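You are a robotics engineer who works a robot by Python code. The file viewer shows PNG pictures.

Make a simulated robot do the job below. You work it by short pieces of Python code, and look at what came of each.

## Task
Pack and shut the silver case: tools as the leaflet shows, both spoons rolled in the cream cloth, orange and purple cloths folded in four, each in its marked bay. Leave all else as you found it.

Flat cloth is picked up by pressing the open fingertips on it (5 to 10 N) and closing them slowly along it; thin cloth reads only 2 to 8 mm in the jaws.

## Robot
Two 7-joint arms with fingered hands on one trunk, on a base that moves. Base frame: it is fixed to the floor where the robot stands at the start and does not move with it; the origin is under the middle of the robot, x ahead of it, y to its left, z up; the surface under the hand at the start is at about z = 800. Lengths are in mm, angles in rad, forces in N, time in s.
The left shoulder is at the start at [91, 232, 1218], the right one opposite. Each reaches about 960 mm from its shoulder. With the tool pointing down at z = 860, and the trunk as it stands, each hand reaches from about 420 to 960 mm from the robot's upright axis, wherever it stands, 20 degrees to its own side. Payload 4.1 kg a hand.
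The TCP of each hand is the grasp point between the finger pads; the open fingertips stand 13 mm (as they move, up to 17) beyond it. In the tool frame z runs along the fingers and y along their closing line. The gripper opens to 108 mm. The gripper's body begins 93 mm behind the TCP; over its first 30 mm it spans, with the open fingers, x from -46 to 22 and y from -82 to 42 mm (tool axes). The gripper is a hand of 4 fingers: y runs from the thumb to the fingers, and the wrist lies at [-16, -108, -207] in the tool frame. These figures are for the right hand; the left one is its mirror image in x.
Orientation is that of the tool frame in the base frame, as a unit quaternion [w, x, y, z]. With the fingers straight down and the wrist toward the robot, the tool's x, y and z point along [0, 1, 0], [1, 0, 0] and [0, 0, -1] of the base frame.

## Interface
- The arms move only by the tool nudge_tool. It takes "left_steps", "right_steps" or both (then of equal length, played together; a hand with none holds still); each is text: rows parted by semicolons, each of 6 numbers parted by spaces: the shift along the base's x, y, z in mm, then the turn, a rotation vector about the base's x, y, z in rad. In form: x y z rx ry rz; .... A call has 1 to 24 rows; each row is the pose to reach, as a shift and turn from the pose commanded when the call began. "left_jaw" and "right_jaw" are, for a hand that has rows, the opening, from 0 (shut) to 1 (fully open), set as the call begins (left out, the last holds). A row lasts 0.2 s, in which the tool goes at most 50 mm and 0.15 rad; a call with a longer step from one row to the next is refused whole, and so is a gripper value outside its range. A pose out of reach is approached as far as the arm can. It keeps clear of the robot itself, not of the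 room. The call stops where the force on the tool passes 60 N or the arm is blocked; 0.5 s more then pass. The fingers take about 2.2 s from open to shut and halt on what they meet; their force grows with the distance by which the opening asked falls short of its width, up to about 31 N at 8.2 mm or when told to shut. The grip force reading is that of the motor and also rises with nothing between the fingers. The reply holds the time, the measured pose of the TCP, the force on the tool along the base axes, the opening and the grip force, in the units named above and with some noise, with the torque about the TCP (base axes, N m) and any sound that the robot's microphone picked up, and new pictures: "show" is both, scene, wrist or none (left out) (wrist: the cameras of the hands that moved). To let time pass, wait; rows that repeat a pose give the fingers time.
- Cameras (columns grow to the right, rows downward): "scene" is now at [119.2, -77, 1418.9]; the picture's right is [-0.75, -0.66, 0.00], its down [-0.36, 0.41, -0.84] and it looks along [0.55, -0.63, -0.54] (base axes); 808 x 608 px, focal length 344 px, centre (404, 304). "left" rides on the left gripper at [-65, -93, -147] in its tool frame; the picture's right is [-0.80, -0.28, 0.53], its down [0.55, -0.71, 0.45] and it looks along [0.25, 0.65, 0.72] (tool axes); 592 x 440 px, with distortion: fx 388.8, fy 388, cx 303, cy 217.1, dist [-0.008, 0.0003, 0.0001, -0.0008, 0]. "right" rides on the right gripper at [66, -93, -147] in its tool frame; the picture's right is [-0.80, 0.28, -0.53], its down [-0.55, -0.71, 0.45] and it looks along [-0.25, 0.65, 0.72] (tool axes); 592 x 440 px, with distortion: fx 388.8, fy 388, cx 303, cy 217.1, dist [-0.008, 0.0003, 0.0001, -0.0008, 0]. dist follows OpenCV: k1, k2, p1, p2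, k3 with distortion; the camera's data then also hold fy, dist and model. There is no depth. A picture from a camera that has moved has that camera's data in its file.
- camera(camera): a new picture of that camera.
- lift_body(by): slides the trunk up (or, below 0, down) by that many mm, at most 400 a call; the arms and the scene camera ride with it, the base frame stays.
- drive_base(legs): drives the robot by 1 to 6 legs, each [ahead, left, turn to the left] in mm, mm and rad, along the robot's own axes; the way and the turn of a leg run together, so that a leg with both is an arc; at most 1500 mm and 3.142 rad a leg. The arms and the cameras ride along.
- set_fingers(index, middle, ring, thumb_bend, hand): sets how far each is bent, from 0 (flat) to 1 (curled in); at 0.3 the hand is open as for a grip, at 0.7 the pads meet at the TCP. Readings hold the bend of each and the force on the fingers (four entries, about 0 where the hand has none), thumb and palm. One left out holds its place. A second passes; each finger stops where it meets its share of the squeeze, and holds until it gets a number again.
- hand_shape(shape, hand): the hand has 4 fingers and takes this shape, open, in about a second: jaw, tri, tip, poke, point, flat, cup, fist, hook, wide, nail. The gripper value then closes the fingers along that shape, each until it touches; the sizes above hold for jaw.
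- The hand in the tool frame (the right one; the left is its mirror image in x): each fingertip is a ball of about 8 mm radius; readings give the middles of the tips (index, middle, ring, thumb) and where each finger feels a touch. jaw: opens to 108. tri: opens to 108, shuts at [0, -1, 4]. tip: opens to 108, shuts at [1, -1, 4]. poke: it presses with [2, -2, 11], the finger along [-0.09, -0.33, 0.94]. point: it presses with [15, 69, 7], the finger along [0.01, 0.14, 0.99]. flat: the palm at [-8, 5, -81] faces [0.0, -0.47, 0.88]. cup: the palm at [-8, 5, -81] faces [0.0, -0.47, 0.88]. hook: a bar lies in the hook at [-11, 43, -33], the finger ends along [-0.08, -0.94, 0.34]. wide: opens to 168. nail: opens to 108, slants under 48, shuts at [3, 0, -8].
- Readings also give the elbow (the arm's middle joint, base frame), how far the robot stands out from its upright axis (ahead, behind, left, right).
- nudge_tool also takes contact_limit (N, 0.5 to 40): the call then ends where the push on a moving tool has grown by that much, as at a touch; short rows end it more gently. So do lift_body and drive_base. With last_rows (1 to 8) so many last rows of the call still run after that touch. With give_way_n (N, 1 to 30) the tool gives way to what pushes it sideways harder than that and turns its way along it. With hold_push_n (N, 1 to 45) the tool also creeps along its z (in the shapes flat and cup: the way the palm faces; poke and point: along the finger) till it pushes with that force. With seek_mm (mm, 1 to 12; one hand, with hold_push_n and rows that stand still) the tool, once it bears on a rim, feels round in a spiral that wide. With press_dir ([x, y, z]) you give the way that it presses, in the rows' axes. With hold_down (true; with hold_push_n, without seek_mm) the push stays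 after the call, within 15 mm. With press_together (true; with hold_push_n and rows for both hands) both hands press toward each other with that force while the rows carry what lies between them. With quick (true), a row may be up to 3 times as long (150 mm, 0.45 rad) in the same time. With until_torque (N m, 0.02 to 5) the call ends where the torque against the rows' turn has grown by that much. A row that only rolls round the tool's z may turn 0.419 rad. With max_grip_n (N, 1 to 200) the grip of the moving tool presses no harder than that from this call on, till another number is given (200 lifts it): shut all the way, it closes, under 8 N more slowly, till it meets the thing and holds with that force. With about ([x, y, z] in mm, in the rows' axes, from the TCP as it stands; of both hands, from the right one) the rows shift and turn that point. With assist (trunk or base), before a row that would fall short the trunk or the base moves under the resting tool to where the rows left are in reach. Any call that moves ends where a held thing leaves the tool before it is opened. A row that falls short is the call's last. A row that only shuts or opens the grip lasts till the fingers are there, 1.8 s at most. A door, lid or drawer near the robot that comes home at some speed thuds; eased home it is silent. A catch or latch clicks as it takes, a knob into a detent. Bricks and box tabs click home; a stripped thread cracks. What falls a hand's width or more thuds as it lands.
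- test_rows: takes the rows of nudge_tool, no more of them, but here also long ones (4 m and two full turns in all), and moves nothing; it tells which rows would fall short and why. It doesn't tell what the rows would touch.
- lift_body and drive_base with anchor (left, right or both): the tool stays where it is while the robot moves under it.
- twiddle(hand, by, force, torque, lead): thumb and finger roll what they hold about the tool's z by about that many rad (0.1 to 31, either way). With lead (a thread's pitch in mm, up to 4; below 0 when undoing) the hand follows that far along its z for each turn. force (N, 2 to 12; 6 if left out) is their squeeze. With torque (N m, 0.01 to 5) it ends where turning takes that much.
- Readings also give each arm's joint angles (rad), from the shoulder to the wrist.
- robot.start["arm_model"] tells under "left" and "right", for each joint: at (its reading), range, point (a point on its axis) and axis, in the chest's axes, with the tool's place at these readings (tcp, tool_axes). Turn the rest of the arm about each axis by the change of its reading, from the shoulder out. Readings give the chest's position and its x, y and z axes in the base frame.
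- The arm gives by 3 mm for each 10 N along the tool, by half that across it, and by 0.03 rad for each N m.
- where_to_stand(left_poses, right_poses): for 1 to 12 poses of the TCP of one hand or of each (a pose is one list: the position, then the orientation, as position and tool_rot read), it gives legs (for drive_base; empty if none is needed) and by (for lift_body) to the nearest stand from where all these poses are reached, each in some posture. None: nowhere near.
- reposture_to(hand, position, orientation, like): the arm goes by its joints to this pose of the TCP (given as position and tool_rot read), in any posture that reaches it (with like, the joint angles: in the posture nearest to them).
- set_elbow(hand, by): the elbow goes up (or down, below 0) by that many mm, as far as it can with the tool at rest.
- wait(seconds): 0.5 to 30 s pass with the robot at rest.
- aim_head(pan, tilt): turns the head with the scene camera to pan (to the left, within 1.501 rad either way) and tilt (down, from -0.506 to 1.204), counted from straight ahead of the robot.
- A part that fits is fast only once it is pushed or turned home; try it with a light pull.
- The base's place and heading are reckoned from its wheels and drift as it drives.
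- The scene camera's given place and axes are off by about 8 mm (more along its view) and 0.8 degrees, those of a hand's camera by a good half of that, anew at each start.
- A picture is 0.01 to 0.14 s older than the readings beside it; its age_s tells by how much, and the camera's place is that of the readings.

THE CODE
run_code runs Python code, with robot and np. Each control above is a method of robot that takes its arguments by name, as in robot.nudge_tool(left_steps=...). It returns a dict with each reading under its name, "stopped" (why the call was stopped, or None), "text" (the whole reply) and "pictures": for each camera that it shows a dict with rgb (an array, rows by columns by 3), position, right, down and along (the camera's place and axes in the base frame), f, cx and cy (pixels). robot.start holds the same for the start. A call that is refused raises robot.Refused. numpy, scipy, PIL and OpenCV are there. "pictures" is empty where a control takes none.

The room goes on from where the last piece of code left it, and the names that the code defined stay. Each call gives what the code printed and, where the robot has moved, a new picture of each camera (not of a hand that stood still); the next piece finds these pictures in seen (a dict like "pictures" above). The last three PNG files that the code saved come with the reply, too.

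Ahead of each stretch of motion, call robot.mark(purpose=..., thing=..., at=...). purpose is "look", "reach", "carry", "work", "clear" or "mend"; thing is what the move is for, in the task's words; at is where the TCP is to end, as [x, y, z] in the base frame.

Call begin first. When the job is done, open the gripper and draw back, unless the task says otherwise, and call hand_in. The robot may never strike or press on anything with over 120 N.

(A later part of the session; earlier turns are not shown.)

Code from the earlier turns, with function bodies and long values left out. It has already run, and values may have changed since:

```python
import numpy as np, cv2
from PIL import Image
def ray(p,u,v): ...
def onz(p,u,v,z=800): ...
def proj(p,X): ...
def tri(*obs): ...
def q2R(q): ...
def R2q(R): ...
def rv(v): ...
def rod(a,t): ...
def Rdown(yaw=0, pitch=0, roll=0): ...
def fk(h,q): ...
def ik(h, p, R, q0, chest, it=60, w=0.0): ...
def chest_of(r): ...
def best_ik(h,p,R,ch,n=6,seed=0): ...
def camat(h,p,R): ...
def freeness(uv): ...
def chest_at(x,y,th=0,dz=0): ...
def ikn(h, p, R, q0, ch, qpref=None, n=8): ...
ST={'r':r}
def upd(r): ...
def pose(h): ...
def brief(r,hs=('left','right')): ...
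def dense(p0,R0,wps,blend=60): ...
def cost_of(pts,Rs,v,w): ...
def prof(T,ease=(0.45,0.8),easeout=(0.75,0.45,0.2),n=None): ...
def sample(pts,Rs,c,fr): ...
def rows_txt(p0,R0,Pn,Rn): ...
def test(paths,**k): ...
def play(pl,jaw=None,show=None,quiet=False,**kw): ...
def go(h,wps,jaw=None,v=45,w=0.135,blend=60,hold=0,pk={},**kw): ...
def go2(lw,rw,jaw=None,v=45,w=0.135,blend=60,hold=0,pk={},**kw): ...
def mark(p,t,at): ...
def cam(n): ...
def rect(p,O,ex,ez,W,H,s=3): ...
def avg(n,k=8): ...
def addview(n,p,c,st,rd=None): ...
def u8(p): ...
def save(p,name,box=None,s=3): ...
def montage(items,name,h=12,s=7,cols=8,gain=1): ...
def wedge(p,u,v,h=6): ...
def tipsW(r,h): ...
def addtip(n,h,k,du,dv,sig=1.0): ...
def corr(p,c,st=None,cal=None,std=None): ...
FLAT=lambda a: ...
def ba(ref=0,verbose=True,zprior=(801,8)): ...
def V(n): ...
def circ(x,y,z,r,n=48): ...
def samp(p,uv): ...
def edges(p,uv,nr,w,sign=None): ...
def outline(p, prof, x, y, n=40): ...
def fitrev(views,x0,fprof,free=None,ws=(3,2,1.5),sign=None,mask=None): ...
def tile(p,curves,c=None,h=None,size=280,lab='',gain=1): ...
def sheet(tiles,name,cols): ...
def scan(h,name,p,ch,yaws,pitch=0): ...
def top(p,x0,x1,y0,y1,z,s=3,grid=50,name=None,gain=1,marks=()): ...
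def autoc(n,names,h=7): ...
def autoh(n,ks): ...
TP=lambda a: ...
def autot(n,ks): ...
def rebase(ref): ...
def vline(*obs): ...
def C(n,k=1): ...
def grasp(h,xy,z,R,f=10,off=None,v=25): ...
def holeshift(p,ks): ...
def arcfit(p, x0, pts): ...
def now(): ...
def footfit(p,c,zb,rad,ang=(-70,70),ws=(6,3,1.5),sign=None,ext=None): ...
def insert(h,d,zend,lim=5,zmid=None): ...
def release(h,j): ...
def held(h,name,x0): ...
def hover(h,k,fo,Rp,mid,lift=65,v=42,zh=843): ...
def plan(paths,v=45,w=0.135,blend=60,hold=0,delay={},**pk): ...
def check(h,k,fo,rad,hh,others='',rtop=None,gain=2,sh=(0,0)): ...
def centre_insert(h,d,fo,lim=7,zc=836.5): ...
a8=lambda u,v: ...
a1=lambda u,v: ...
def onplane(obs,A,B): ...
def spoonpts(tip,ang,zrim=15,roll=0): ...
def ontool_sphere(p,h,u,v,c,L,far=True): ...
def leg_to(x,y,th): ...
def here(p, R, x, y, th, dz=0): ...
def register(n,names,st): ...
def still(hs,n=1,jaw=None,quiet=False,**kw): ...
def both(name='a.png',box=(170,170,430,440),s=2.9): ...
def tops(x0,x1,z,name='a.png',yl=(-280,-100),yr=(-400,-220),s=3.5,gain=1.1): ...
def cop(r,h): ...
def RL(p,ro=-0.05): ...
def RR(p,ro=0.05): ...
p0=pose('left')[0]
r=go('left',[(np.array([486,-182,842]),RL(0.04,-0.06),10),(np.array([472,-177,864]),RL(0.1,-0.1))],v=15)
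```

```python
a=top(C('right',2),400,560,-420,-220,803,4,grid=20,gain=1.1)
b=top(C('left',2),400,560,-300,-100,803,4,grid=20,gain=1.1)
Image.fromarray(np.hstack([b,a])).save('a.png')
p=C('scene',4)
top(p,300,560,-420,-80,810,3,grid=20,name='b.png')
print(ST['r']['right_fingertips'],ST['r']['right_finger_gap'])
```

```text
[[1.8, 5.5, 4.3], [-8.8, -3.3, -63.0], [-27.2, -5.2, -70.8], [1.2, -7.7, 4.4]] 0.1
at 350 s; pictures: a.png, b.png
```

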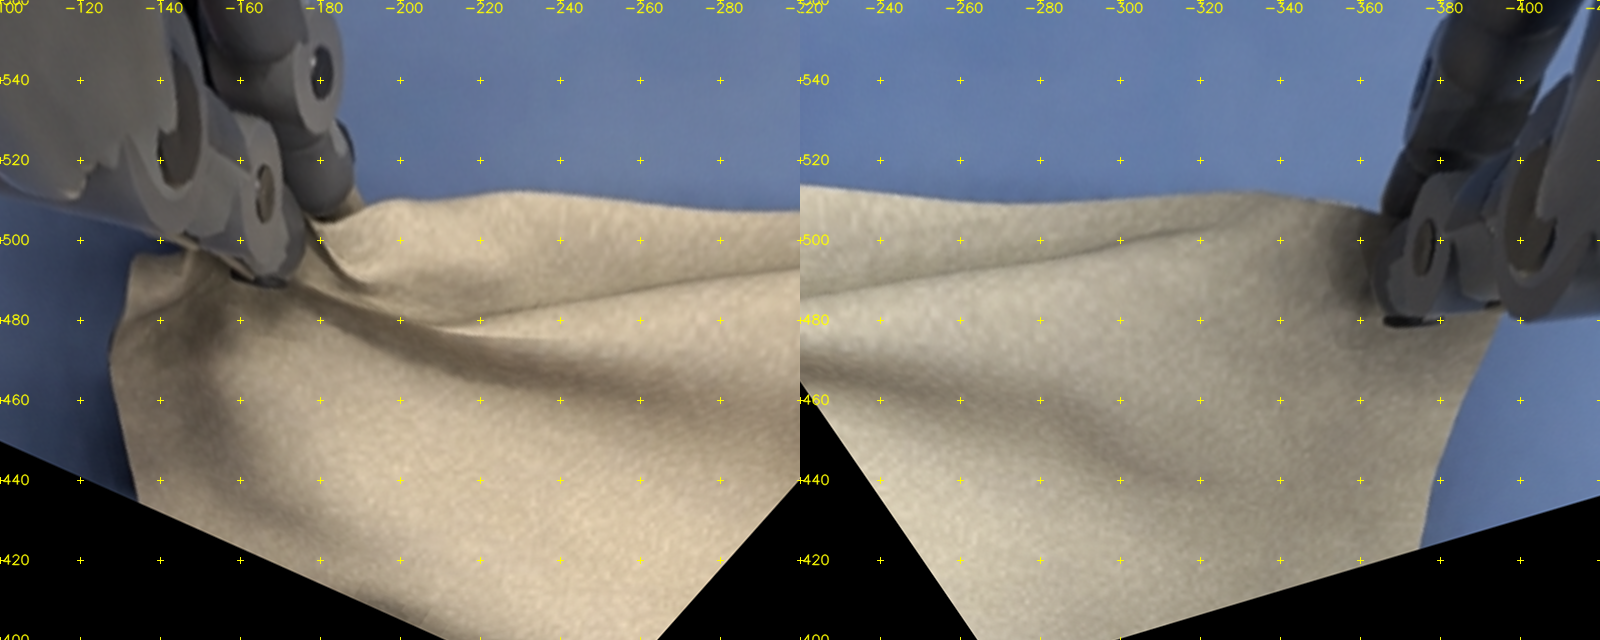

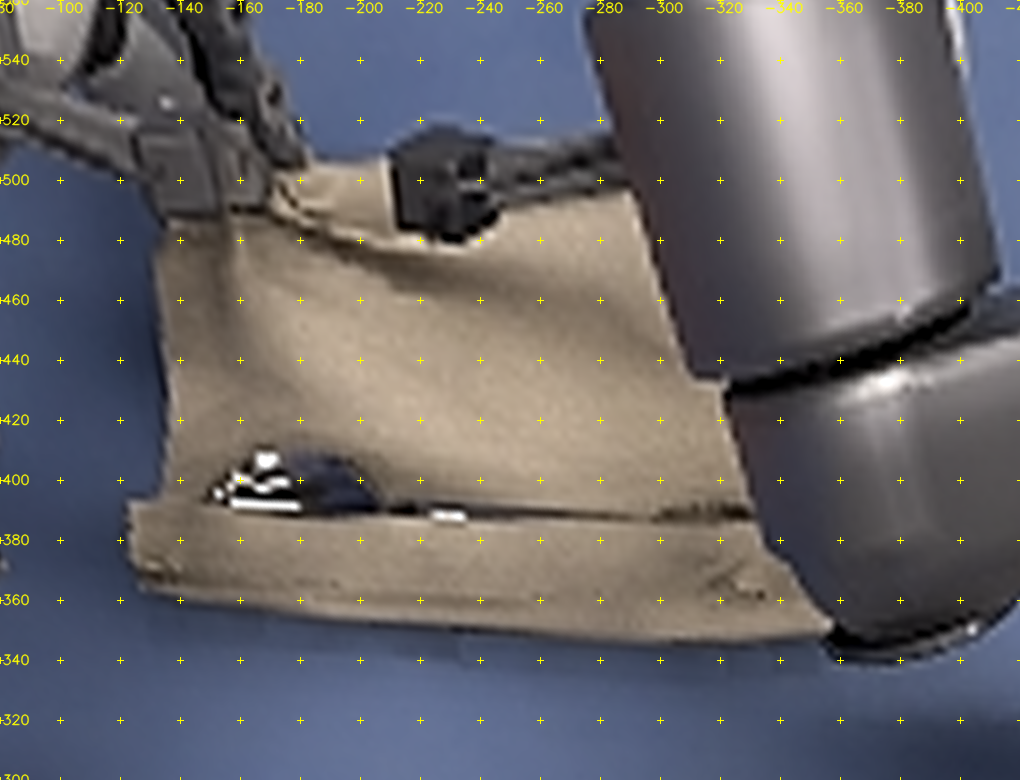

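```python
def A(*a): return np.array(a,float)
lw=[(A(435,-172,890),RL(0.15,-0.08),20),(A(395,-168,893),RL(0.2,-0.06),20),(A(360,-164,866),RL(0.25,-0.04),15),(A(344,-162,838),RL(0.25,-0.02),8),(A(340,-162,826),RL(0.25,-0.02))]
rw=[(A(425,-348,893),RR(0.15),20),(A(382,-345,896),RR(0.2),20),(A(345,-343,868),RR(0.25),15),(A(327,-342,838),RR(0.25),8),(A(324,-342,826),RR(0.25))]
t=test({'left':lw,'right':rw},v=20)
if 'every row' in t['text']:
    mark('work','cream cloth: wrap the long side over the spoons',(340,-162,826))
    r=go2(lw,rw,v=20)
    both('b.png')
    tops(280,440,815,'a.png',yl=(-270,-100),yr=(-400,-230),s=4)
```

```text
12 rows; every row is in reach
t 352.9 stopped None {}
  left [341.0, -161.0, 826.0] [0.1, 0.723, 0.679, 0.077] F [-0.2, -1.2, -0.2] gap 0.1 grip 31.0 ff [0.0, 0.0, 0.1, 0.0, 0.0, 0.0] 
     q [0.227, 1.087, -1.229, 2.068, -0.463, -0.984, 1.751] elb [38.8, 144.0, 1118.1]
  right [323.7, -340.6, 826.2] [0.074, 0.727, 0.675, 0.101] F [-0.3, 0.7, -0.2] gap 0.1 grip 30.7 ff [0.1, 0.0, 0.0, 0.0, 0.1, 0.0] 
     q [0.934, 0.223, -1.862, 1.798, -0.033, -1.662, 2.133] elb [218.9, -678.3, 1080.3]
  >> left joints allow a turn about the tool's z of: [5.76, -0.698]
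  >> right joints allow a turn about the tool's z of: [0.698, -4.538]
at 353 s; pictures: scene, right, left, b.png, a.png
```

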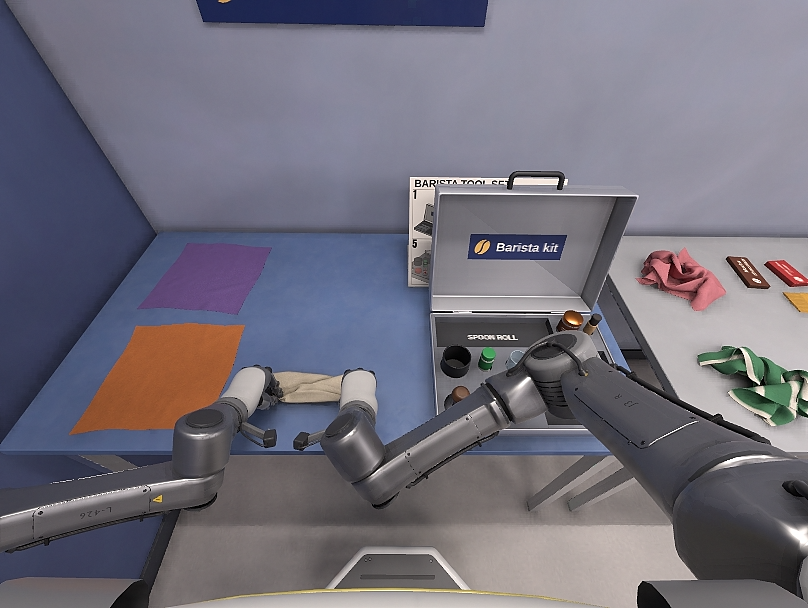

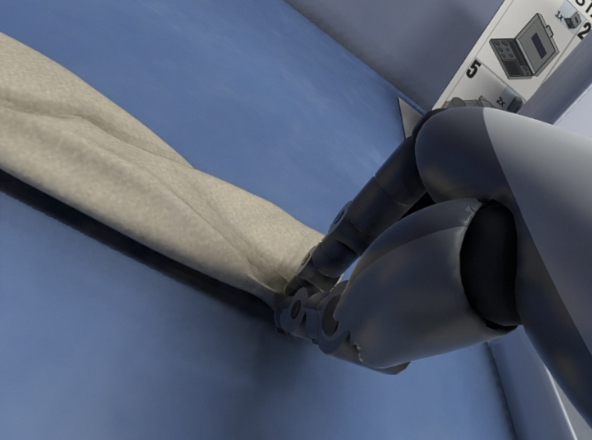

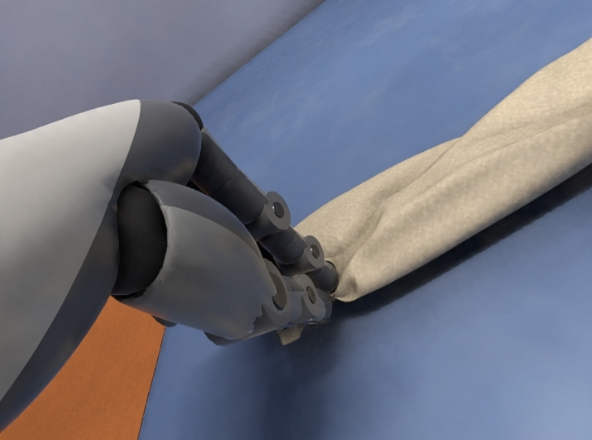

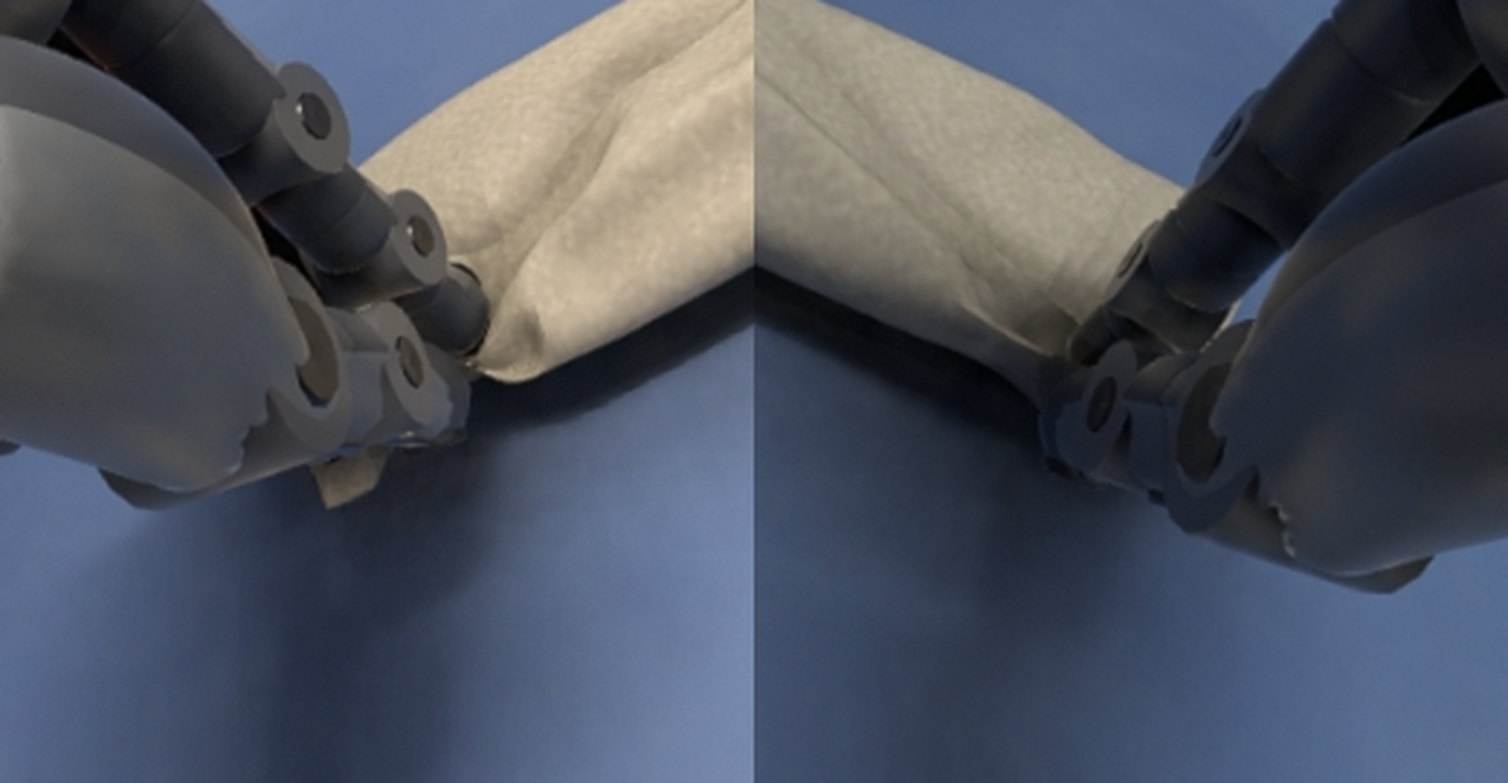

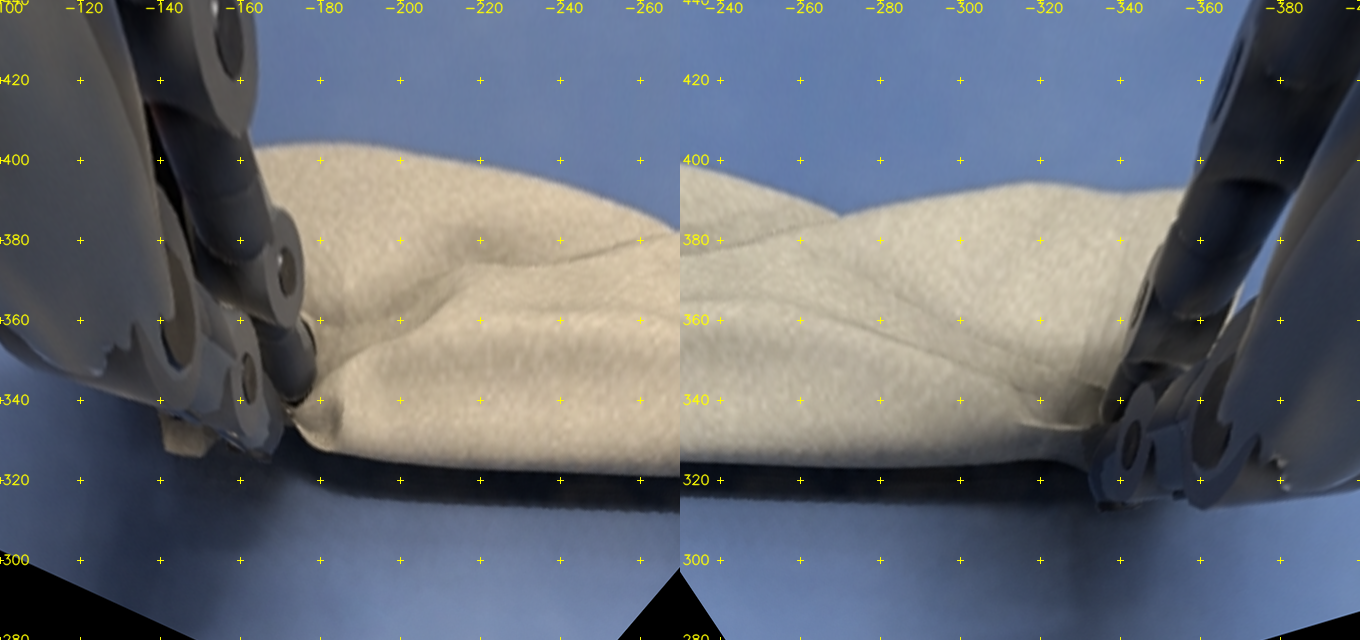

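```python
p=C('scene',6)
a=top(p,290,440,-400,-100,815,4.5,grid=20,name='a.png')
l=C('left',4);r_=C('right',4)
save(l,'b.png',(250,0,592,380),3);save(r_,'c.png',(0,0,360,380),3)
print(p['position'],l['position'],r_['position'])
```

```text
[ -19.04 -414.13 1528.29] [ 209.25 -215.28  944.44] [ 210.55 -272.41  945.22]
at 353 s; pictures: a.png, b.png, c.png
```

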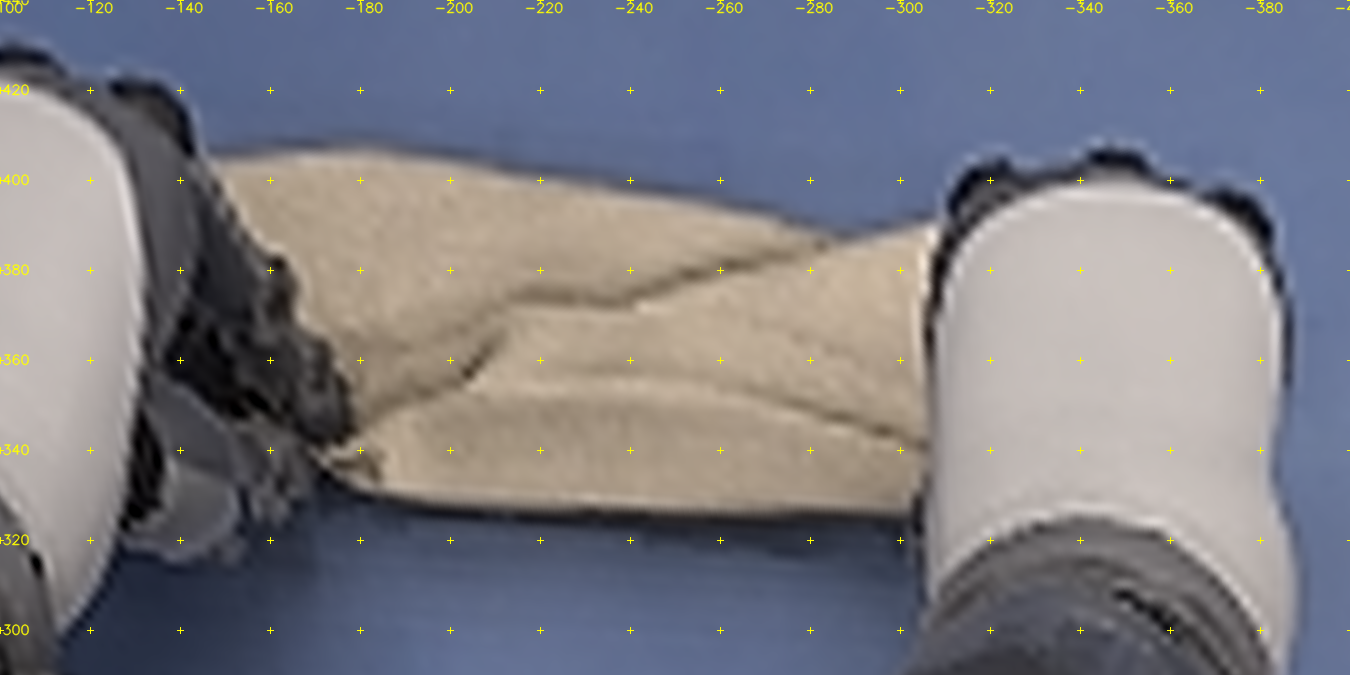

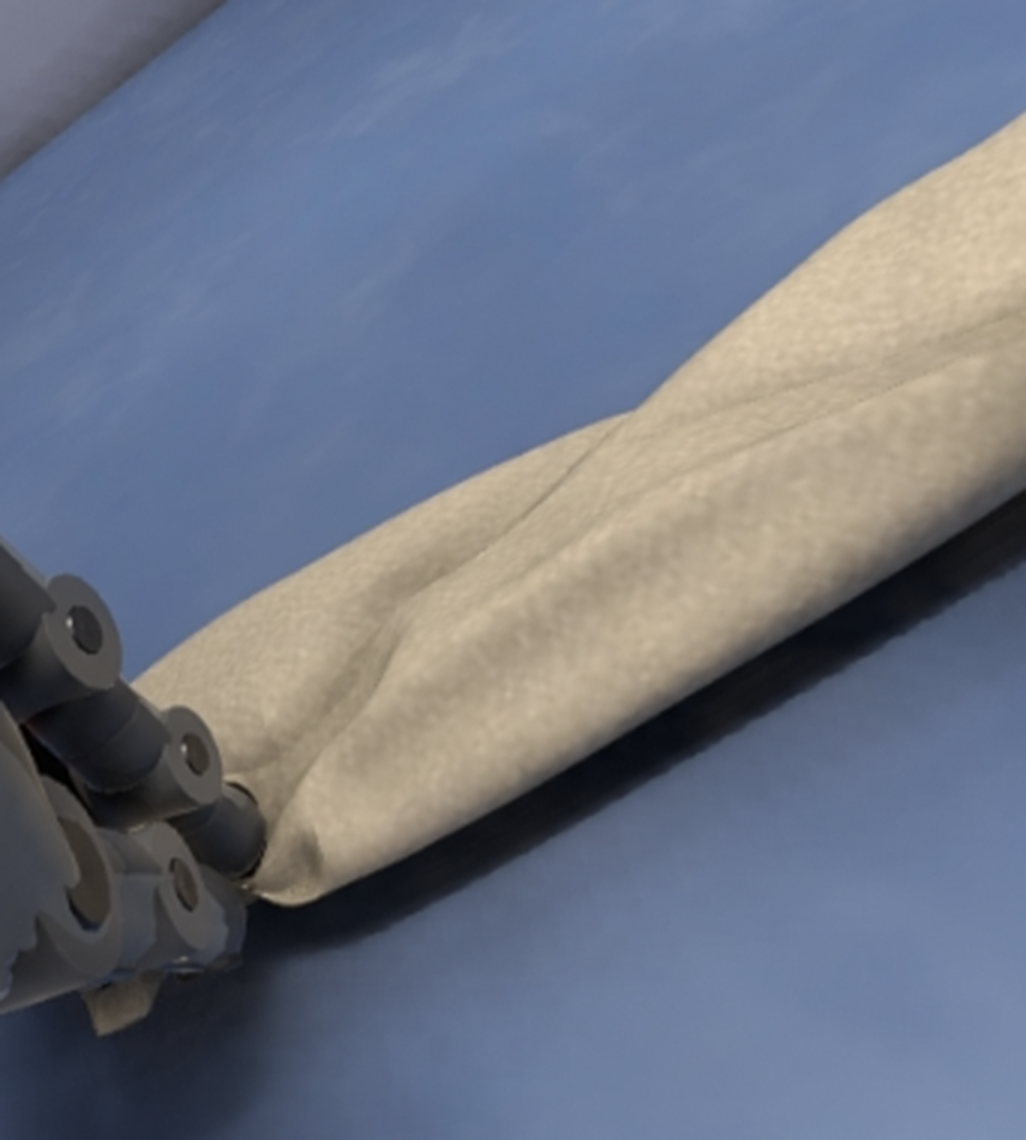

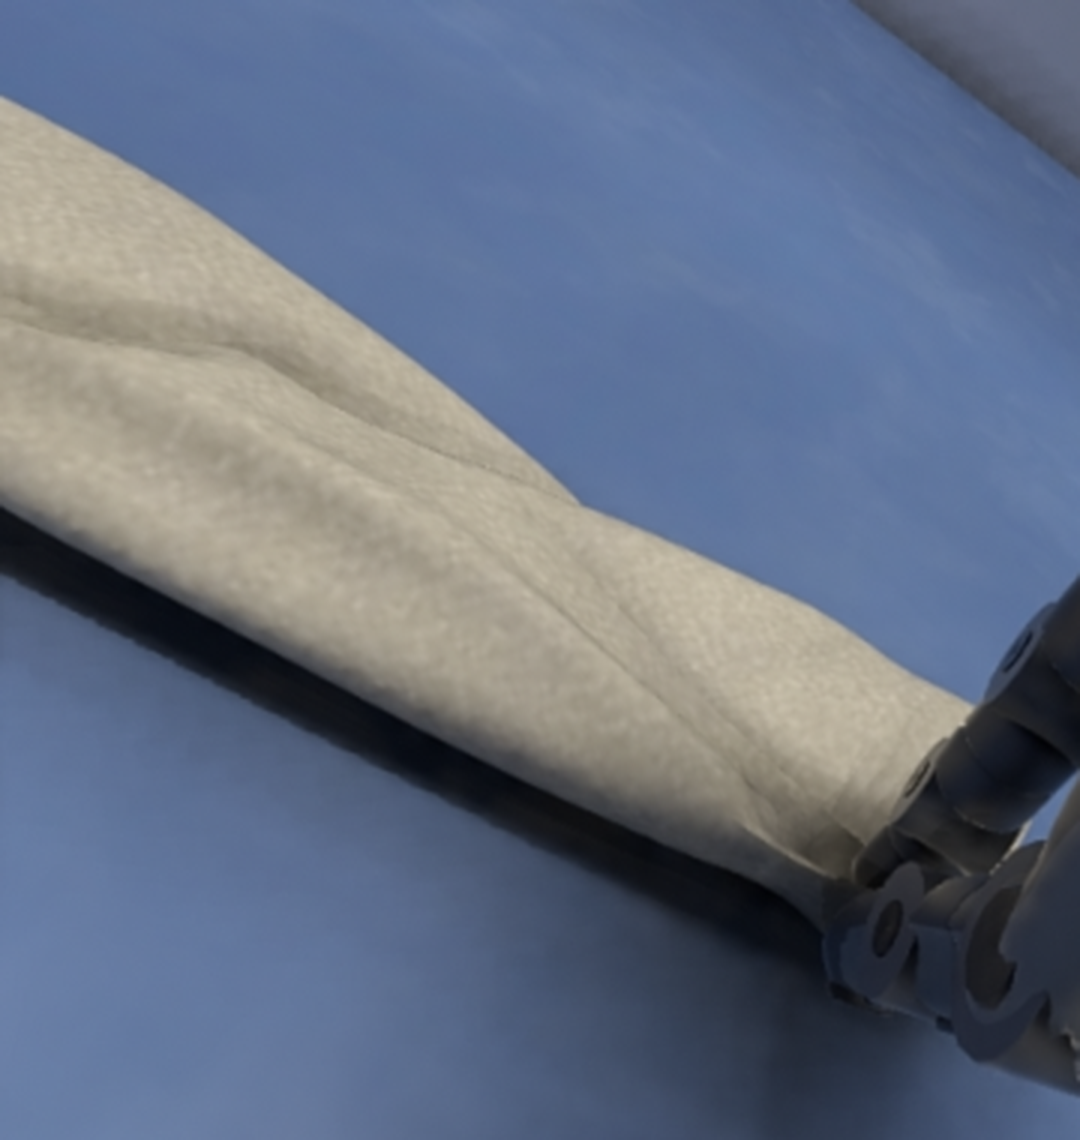

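```python
mark('clear','cream cloth',(328,-162,824))
r=go2([(A(329,-162,823),RL(0.15,-0.02))],[(A(312,-342,823),RR(0.15))],jaw=(0.25,0.25),v=4)
both('b.png')
tops(260,420,810,'a.png',yl=(-270,-100),yr=(-400,-230),s=4)
```

```text
t 354.5 stopped None {}
  left [328.7, -162.6, 823.2] [0.063, 0.73, 0.679, 0.044] F [-0.7, -0.2, -0.4] gap 28.1 grip 0.1 ff [0.0, 0.0, 0.1, 0.0, 0.0, 0.0] 
     q [0.278, 1.115, -1.276, 2.121, -0.323, -1.012, 1.696] elb [52.2, 146.9, 1129.5]
  right [311.2, -343.1, 822.7] [0.04, 0.731, 0.677, 0.072] F [1.1, 0.2, -0.3] gap 30.4 grip 0.0 ff [0.0, 0.0, 0.1, 0.1, 0.0, 0.1] 
     q [0.923, 0.243, -1.826, 1.84, 0.035, -1.642, 2.105] elb [215.8, -687.5, 1080.2]
  >> left joints allow a turn about the tool's z of: [5.76, -0.698]
  >> right joints allow a turn about the tool's z of: [0.698, -4.538]
at 355 s; pictures: scene, right, left, b.png, a.png
```

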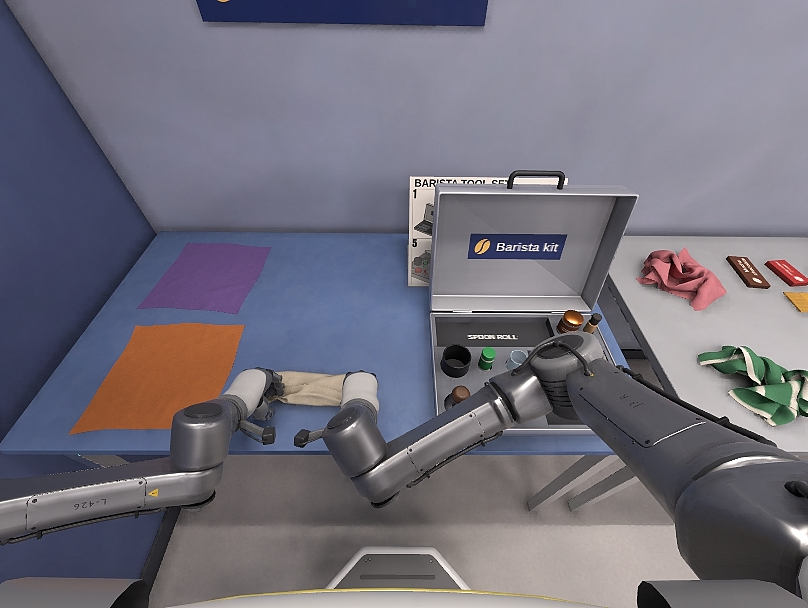

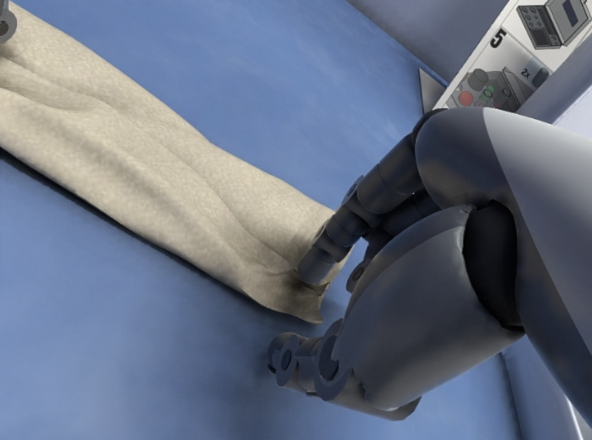

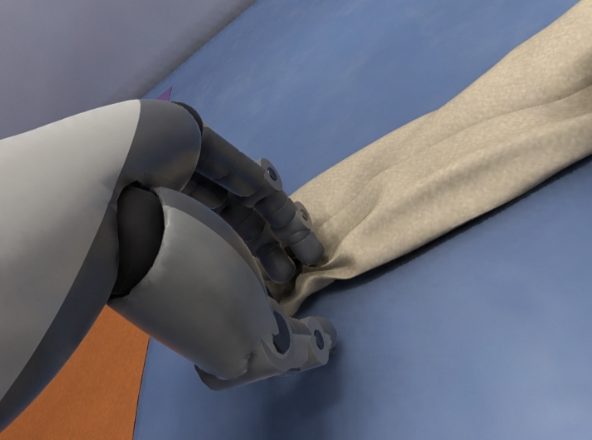

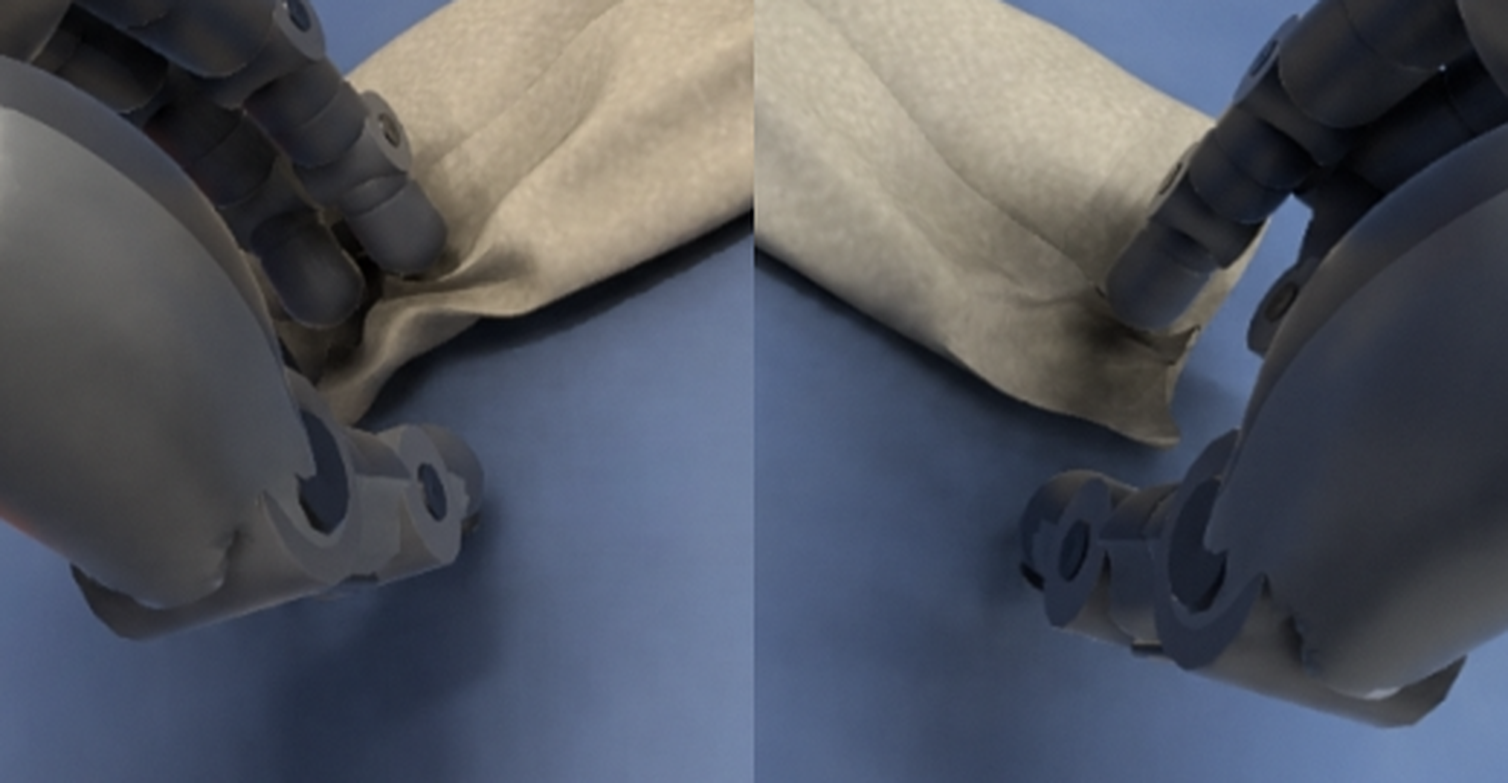

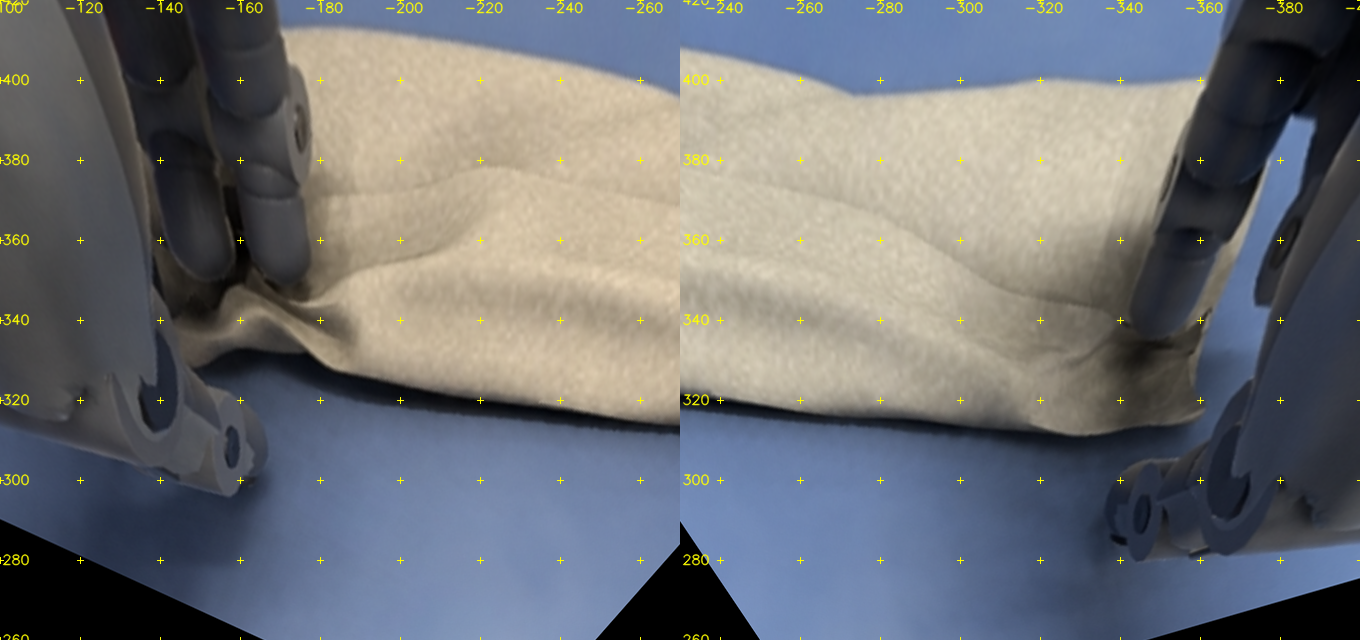

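```python
mark('work','cream cloth: smooth out the end',(290,-162,818))
lw=[(A(318,-162,818.5),RL(-0.05,-0.02),4),(A(306,-161,817),RL(-0.1,-0.02),4),(A(286,-160,817),RL(-0.1,-0.02),4),(A(280,-160,826),RL(-0.1,-0.02))]
rw=[(A(302,-343,818.5),RR(-0.05),4),(A(290,-342,817),RR(-0.1),4),(A(270,-341,817),RR(-0.1),4),(A(264,-341,826),RR(-0.1))]
t=test({'left':lw,'right':rw},v=8)
if 'every row' in t['text']:
    r=go2(lw,rw,v=8)
    both('b.png')
    tops(260,420,810,'a.png',yl=(-270,-100),yr=(-400,-230),s=4)
```

```text
10 rows; every row is in reach
t 356.9 stopped None {}
  left [279.7, -159.3, 825.1] [-0.032, 0.729, 0.682, -0.038] F [0.4, -0.1, -0.4] gap 28.1 grip 0.0 ff [0.0, 0.1, 0.0, 0.0, 0.0, 0.0] 
     q [0.353, 1.173, -1.33, 2.264, 0.009, -1.112, 1.576] elb [67.4, 157.5, 1155.9]
  right [264.0, -340.5, 827.0] [-0.054, 0.732, 0.679, -0.015] F [0.2, 0.6, 0.1] gap 30.4 grip 0.1 ff [0.0, 0.0, 0.1, 0.0, 0.1, 0.0] 
     q [0.911, 0.272, -1.737, 1.962, 0.269, -1.627, 2.049] elb [216.8, -695.9, 1083.1]
  >> left joints allow a turn about the tool's z of: [5.934, -0.698]
  >> right joints allow a turn about the tool's z of: [1.047, -4.538]
at 357 s; pictures: scene, right, left, b.png, a.png
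```

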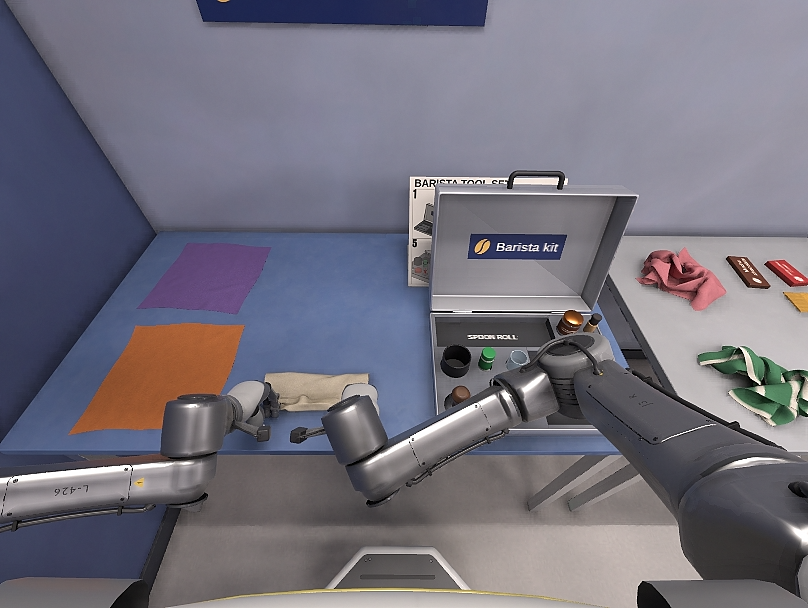

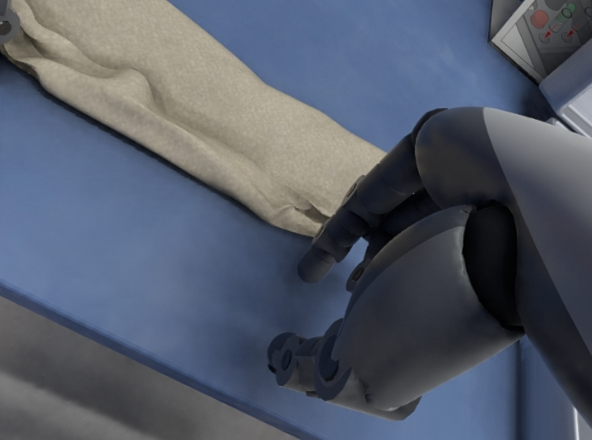

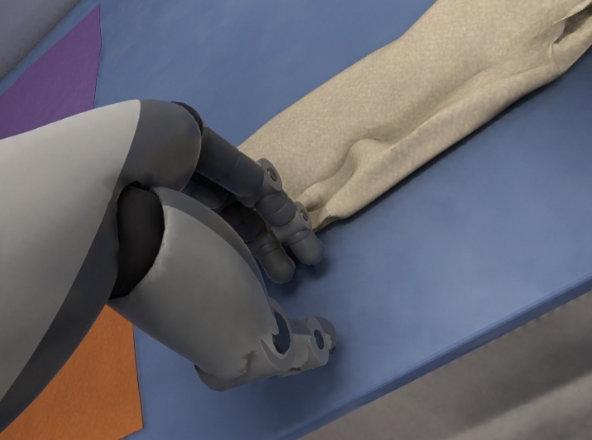

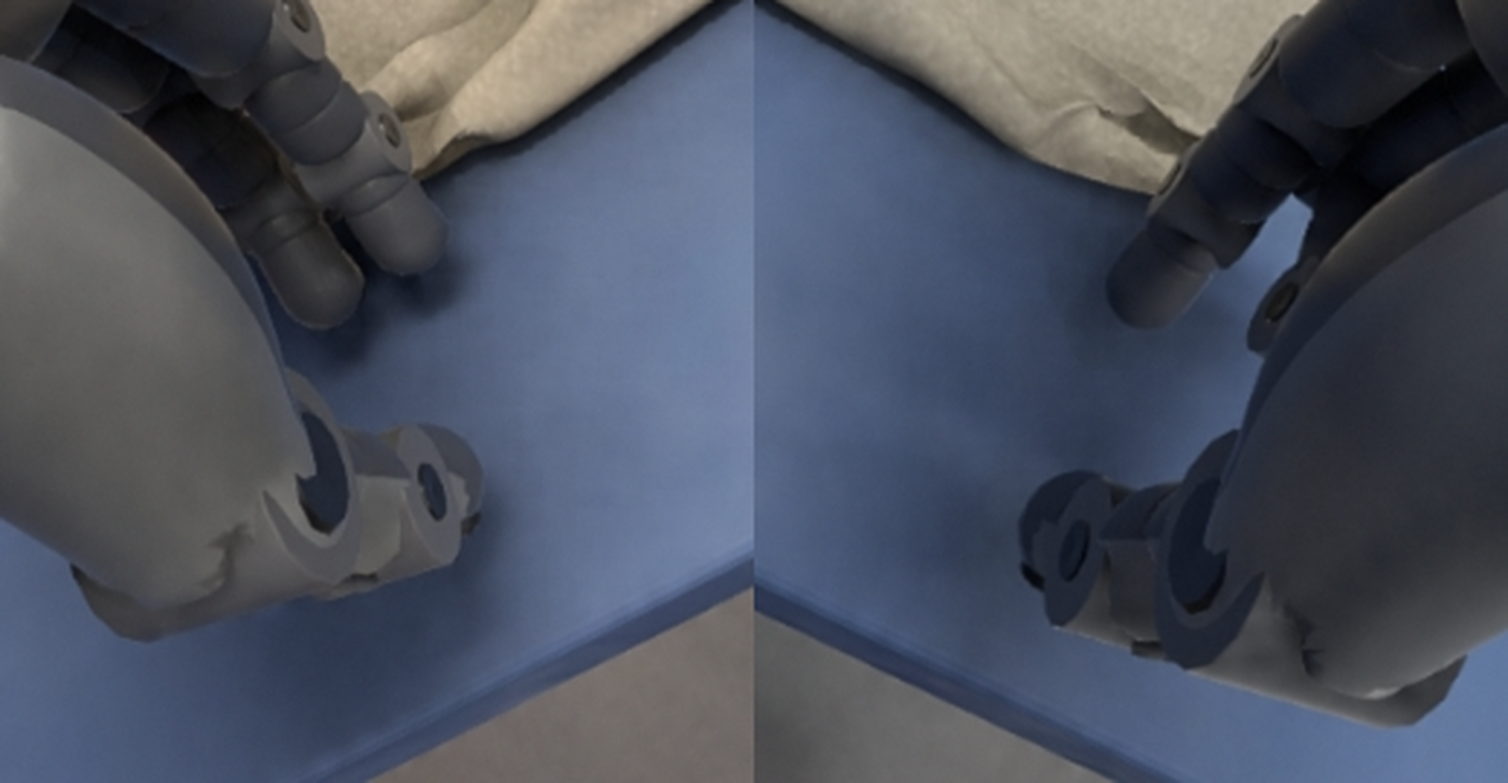

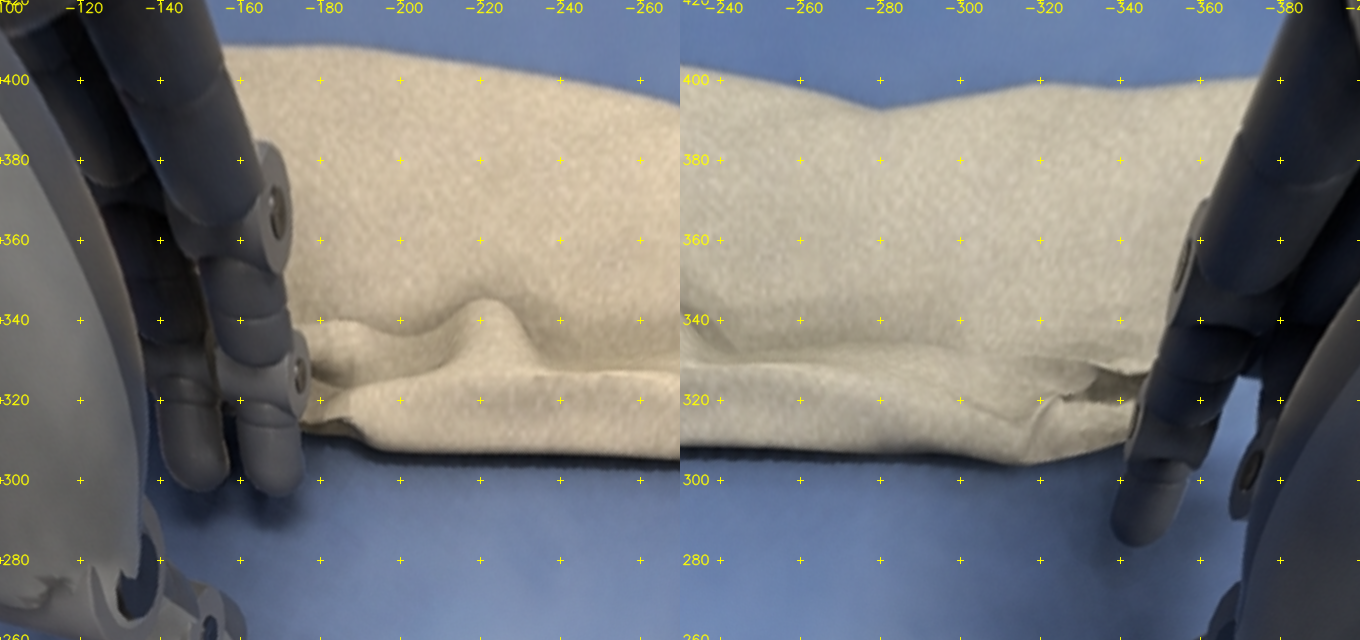

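```python
l=C('left',6);r_=C('right',6)
def enh(im,box,s=4):
    x0,y0,x1,y1=box;a=im['rgb'][y0:y1,x0:x1].astype(np.float32)
    a=cv2.resize(a,None,fx=s,fy=s,interpolation=cv2.INTER_CUBIC)
    b=cv2.GaussianBlur(a,(0,0),s*6)
    return np.clip(a*0.9+(a-b)*1.2,0,255).astype(np.uint8)
Image.fromarray(enh(l,(240,0,592,260))).save('b.png');Image.fromarray(enh(r_,(0,0,380,270),3.8)).save('c.png')
p=C('scene',6)
a=top(p,270,440,-400,-100,810,4.5,grid=20,name='a.png')
```

```text
at 357 s; pictures: b.png, c.png, a.png
```

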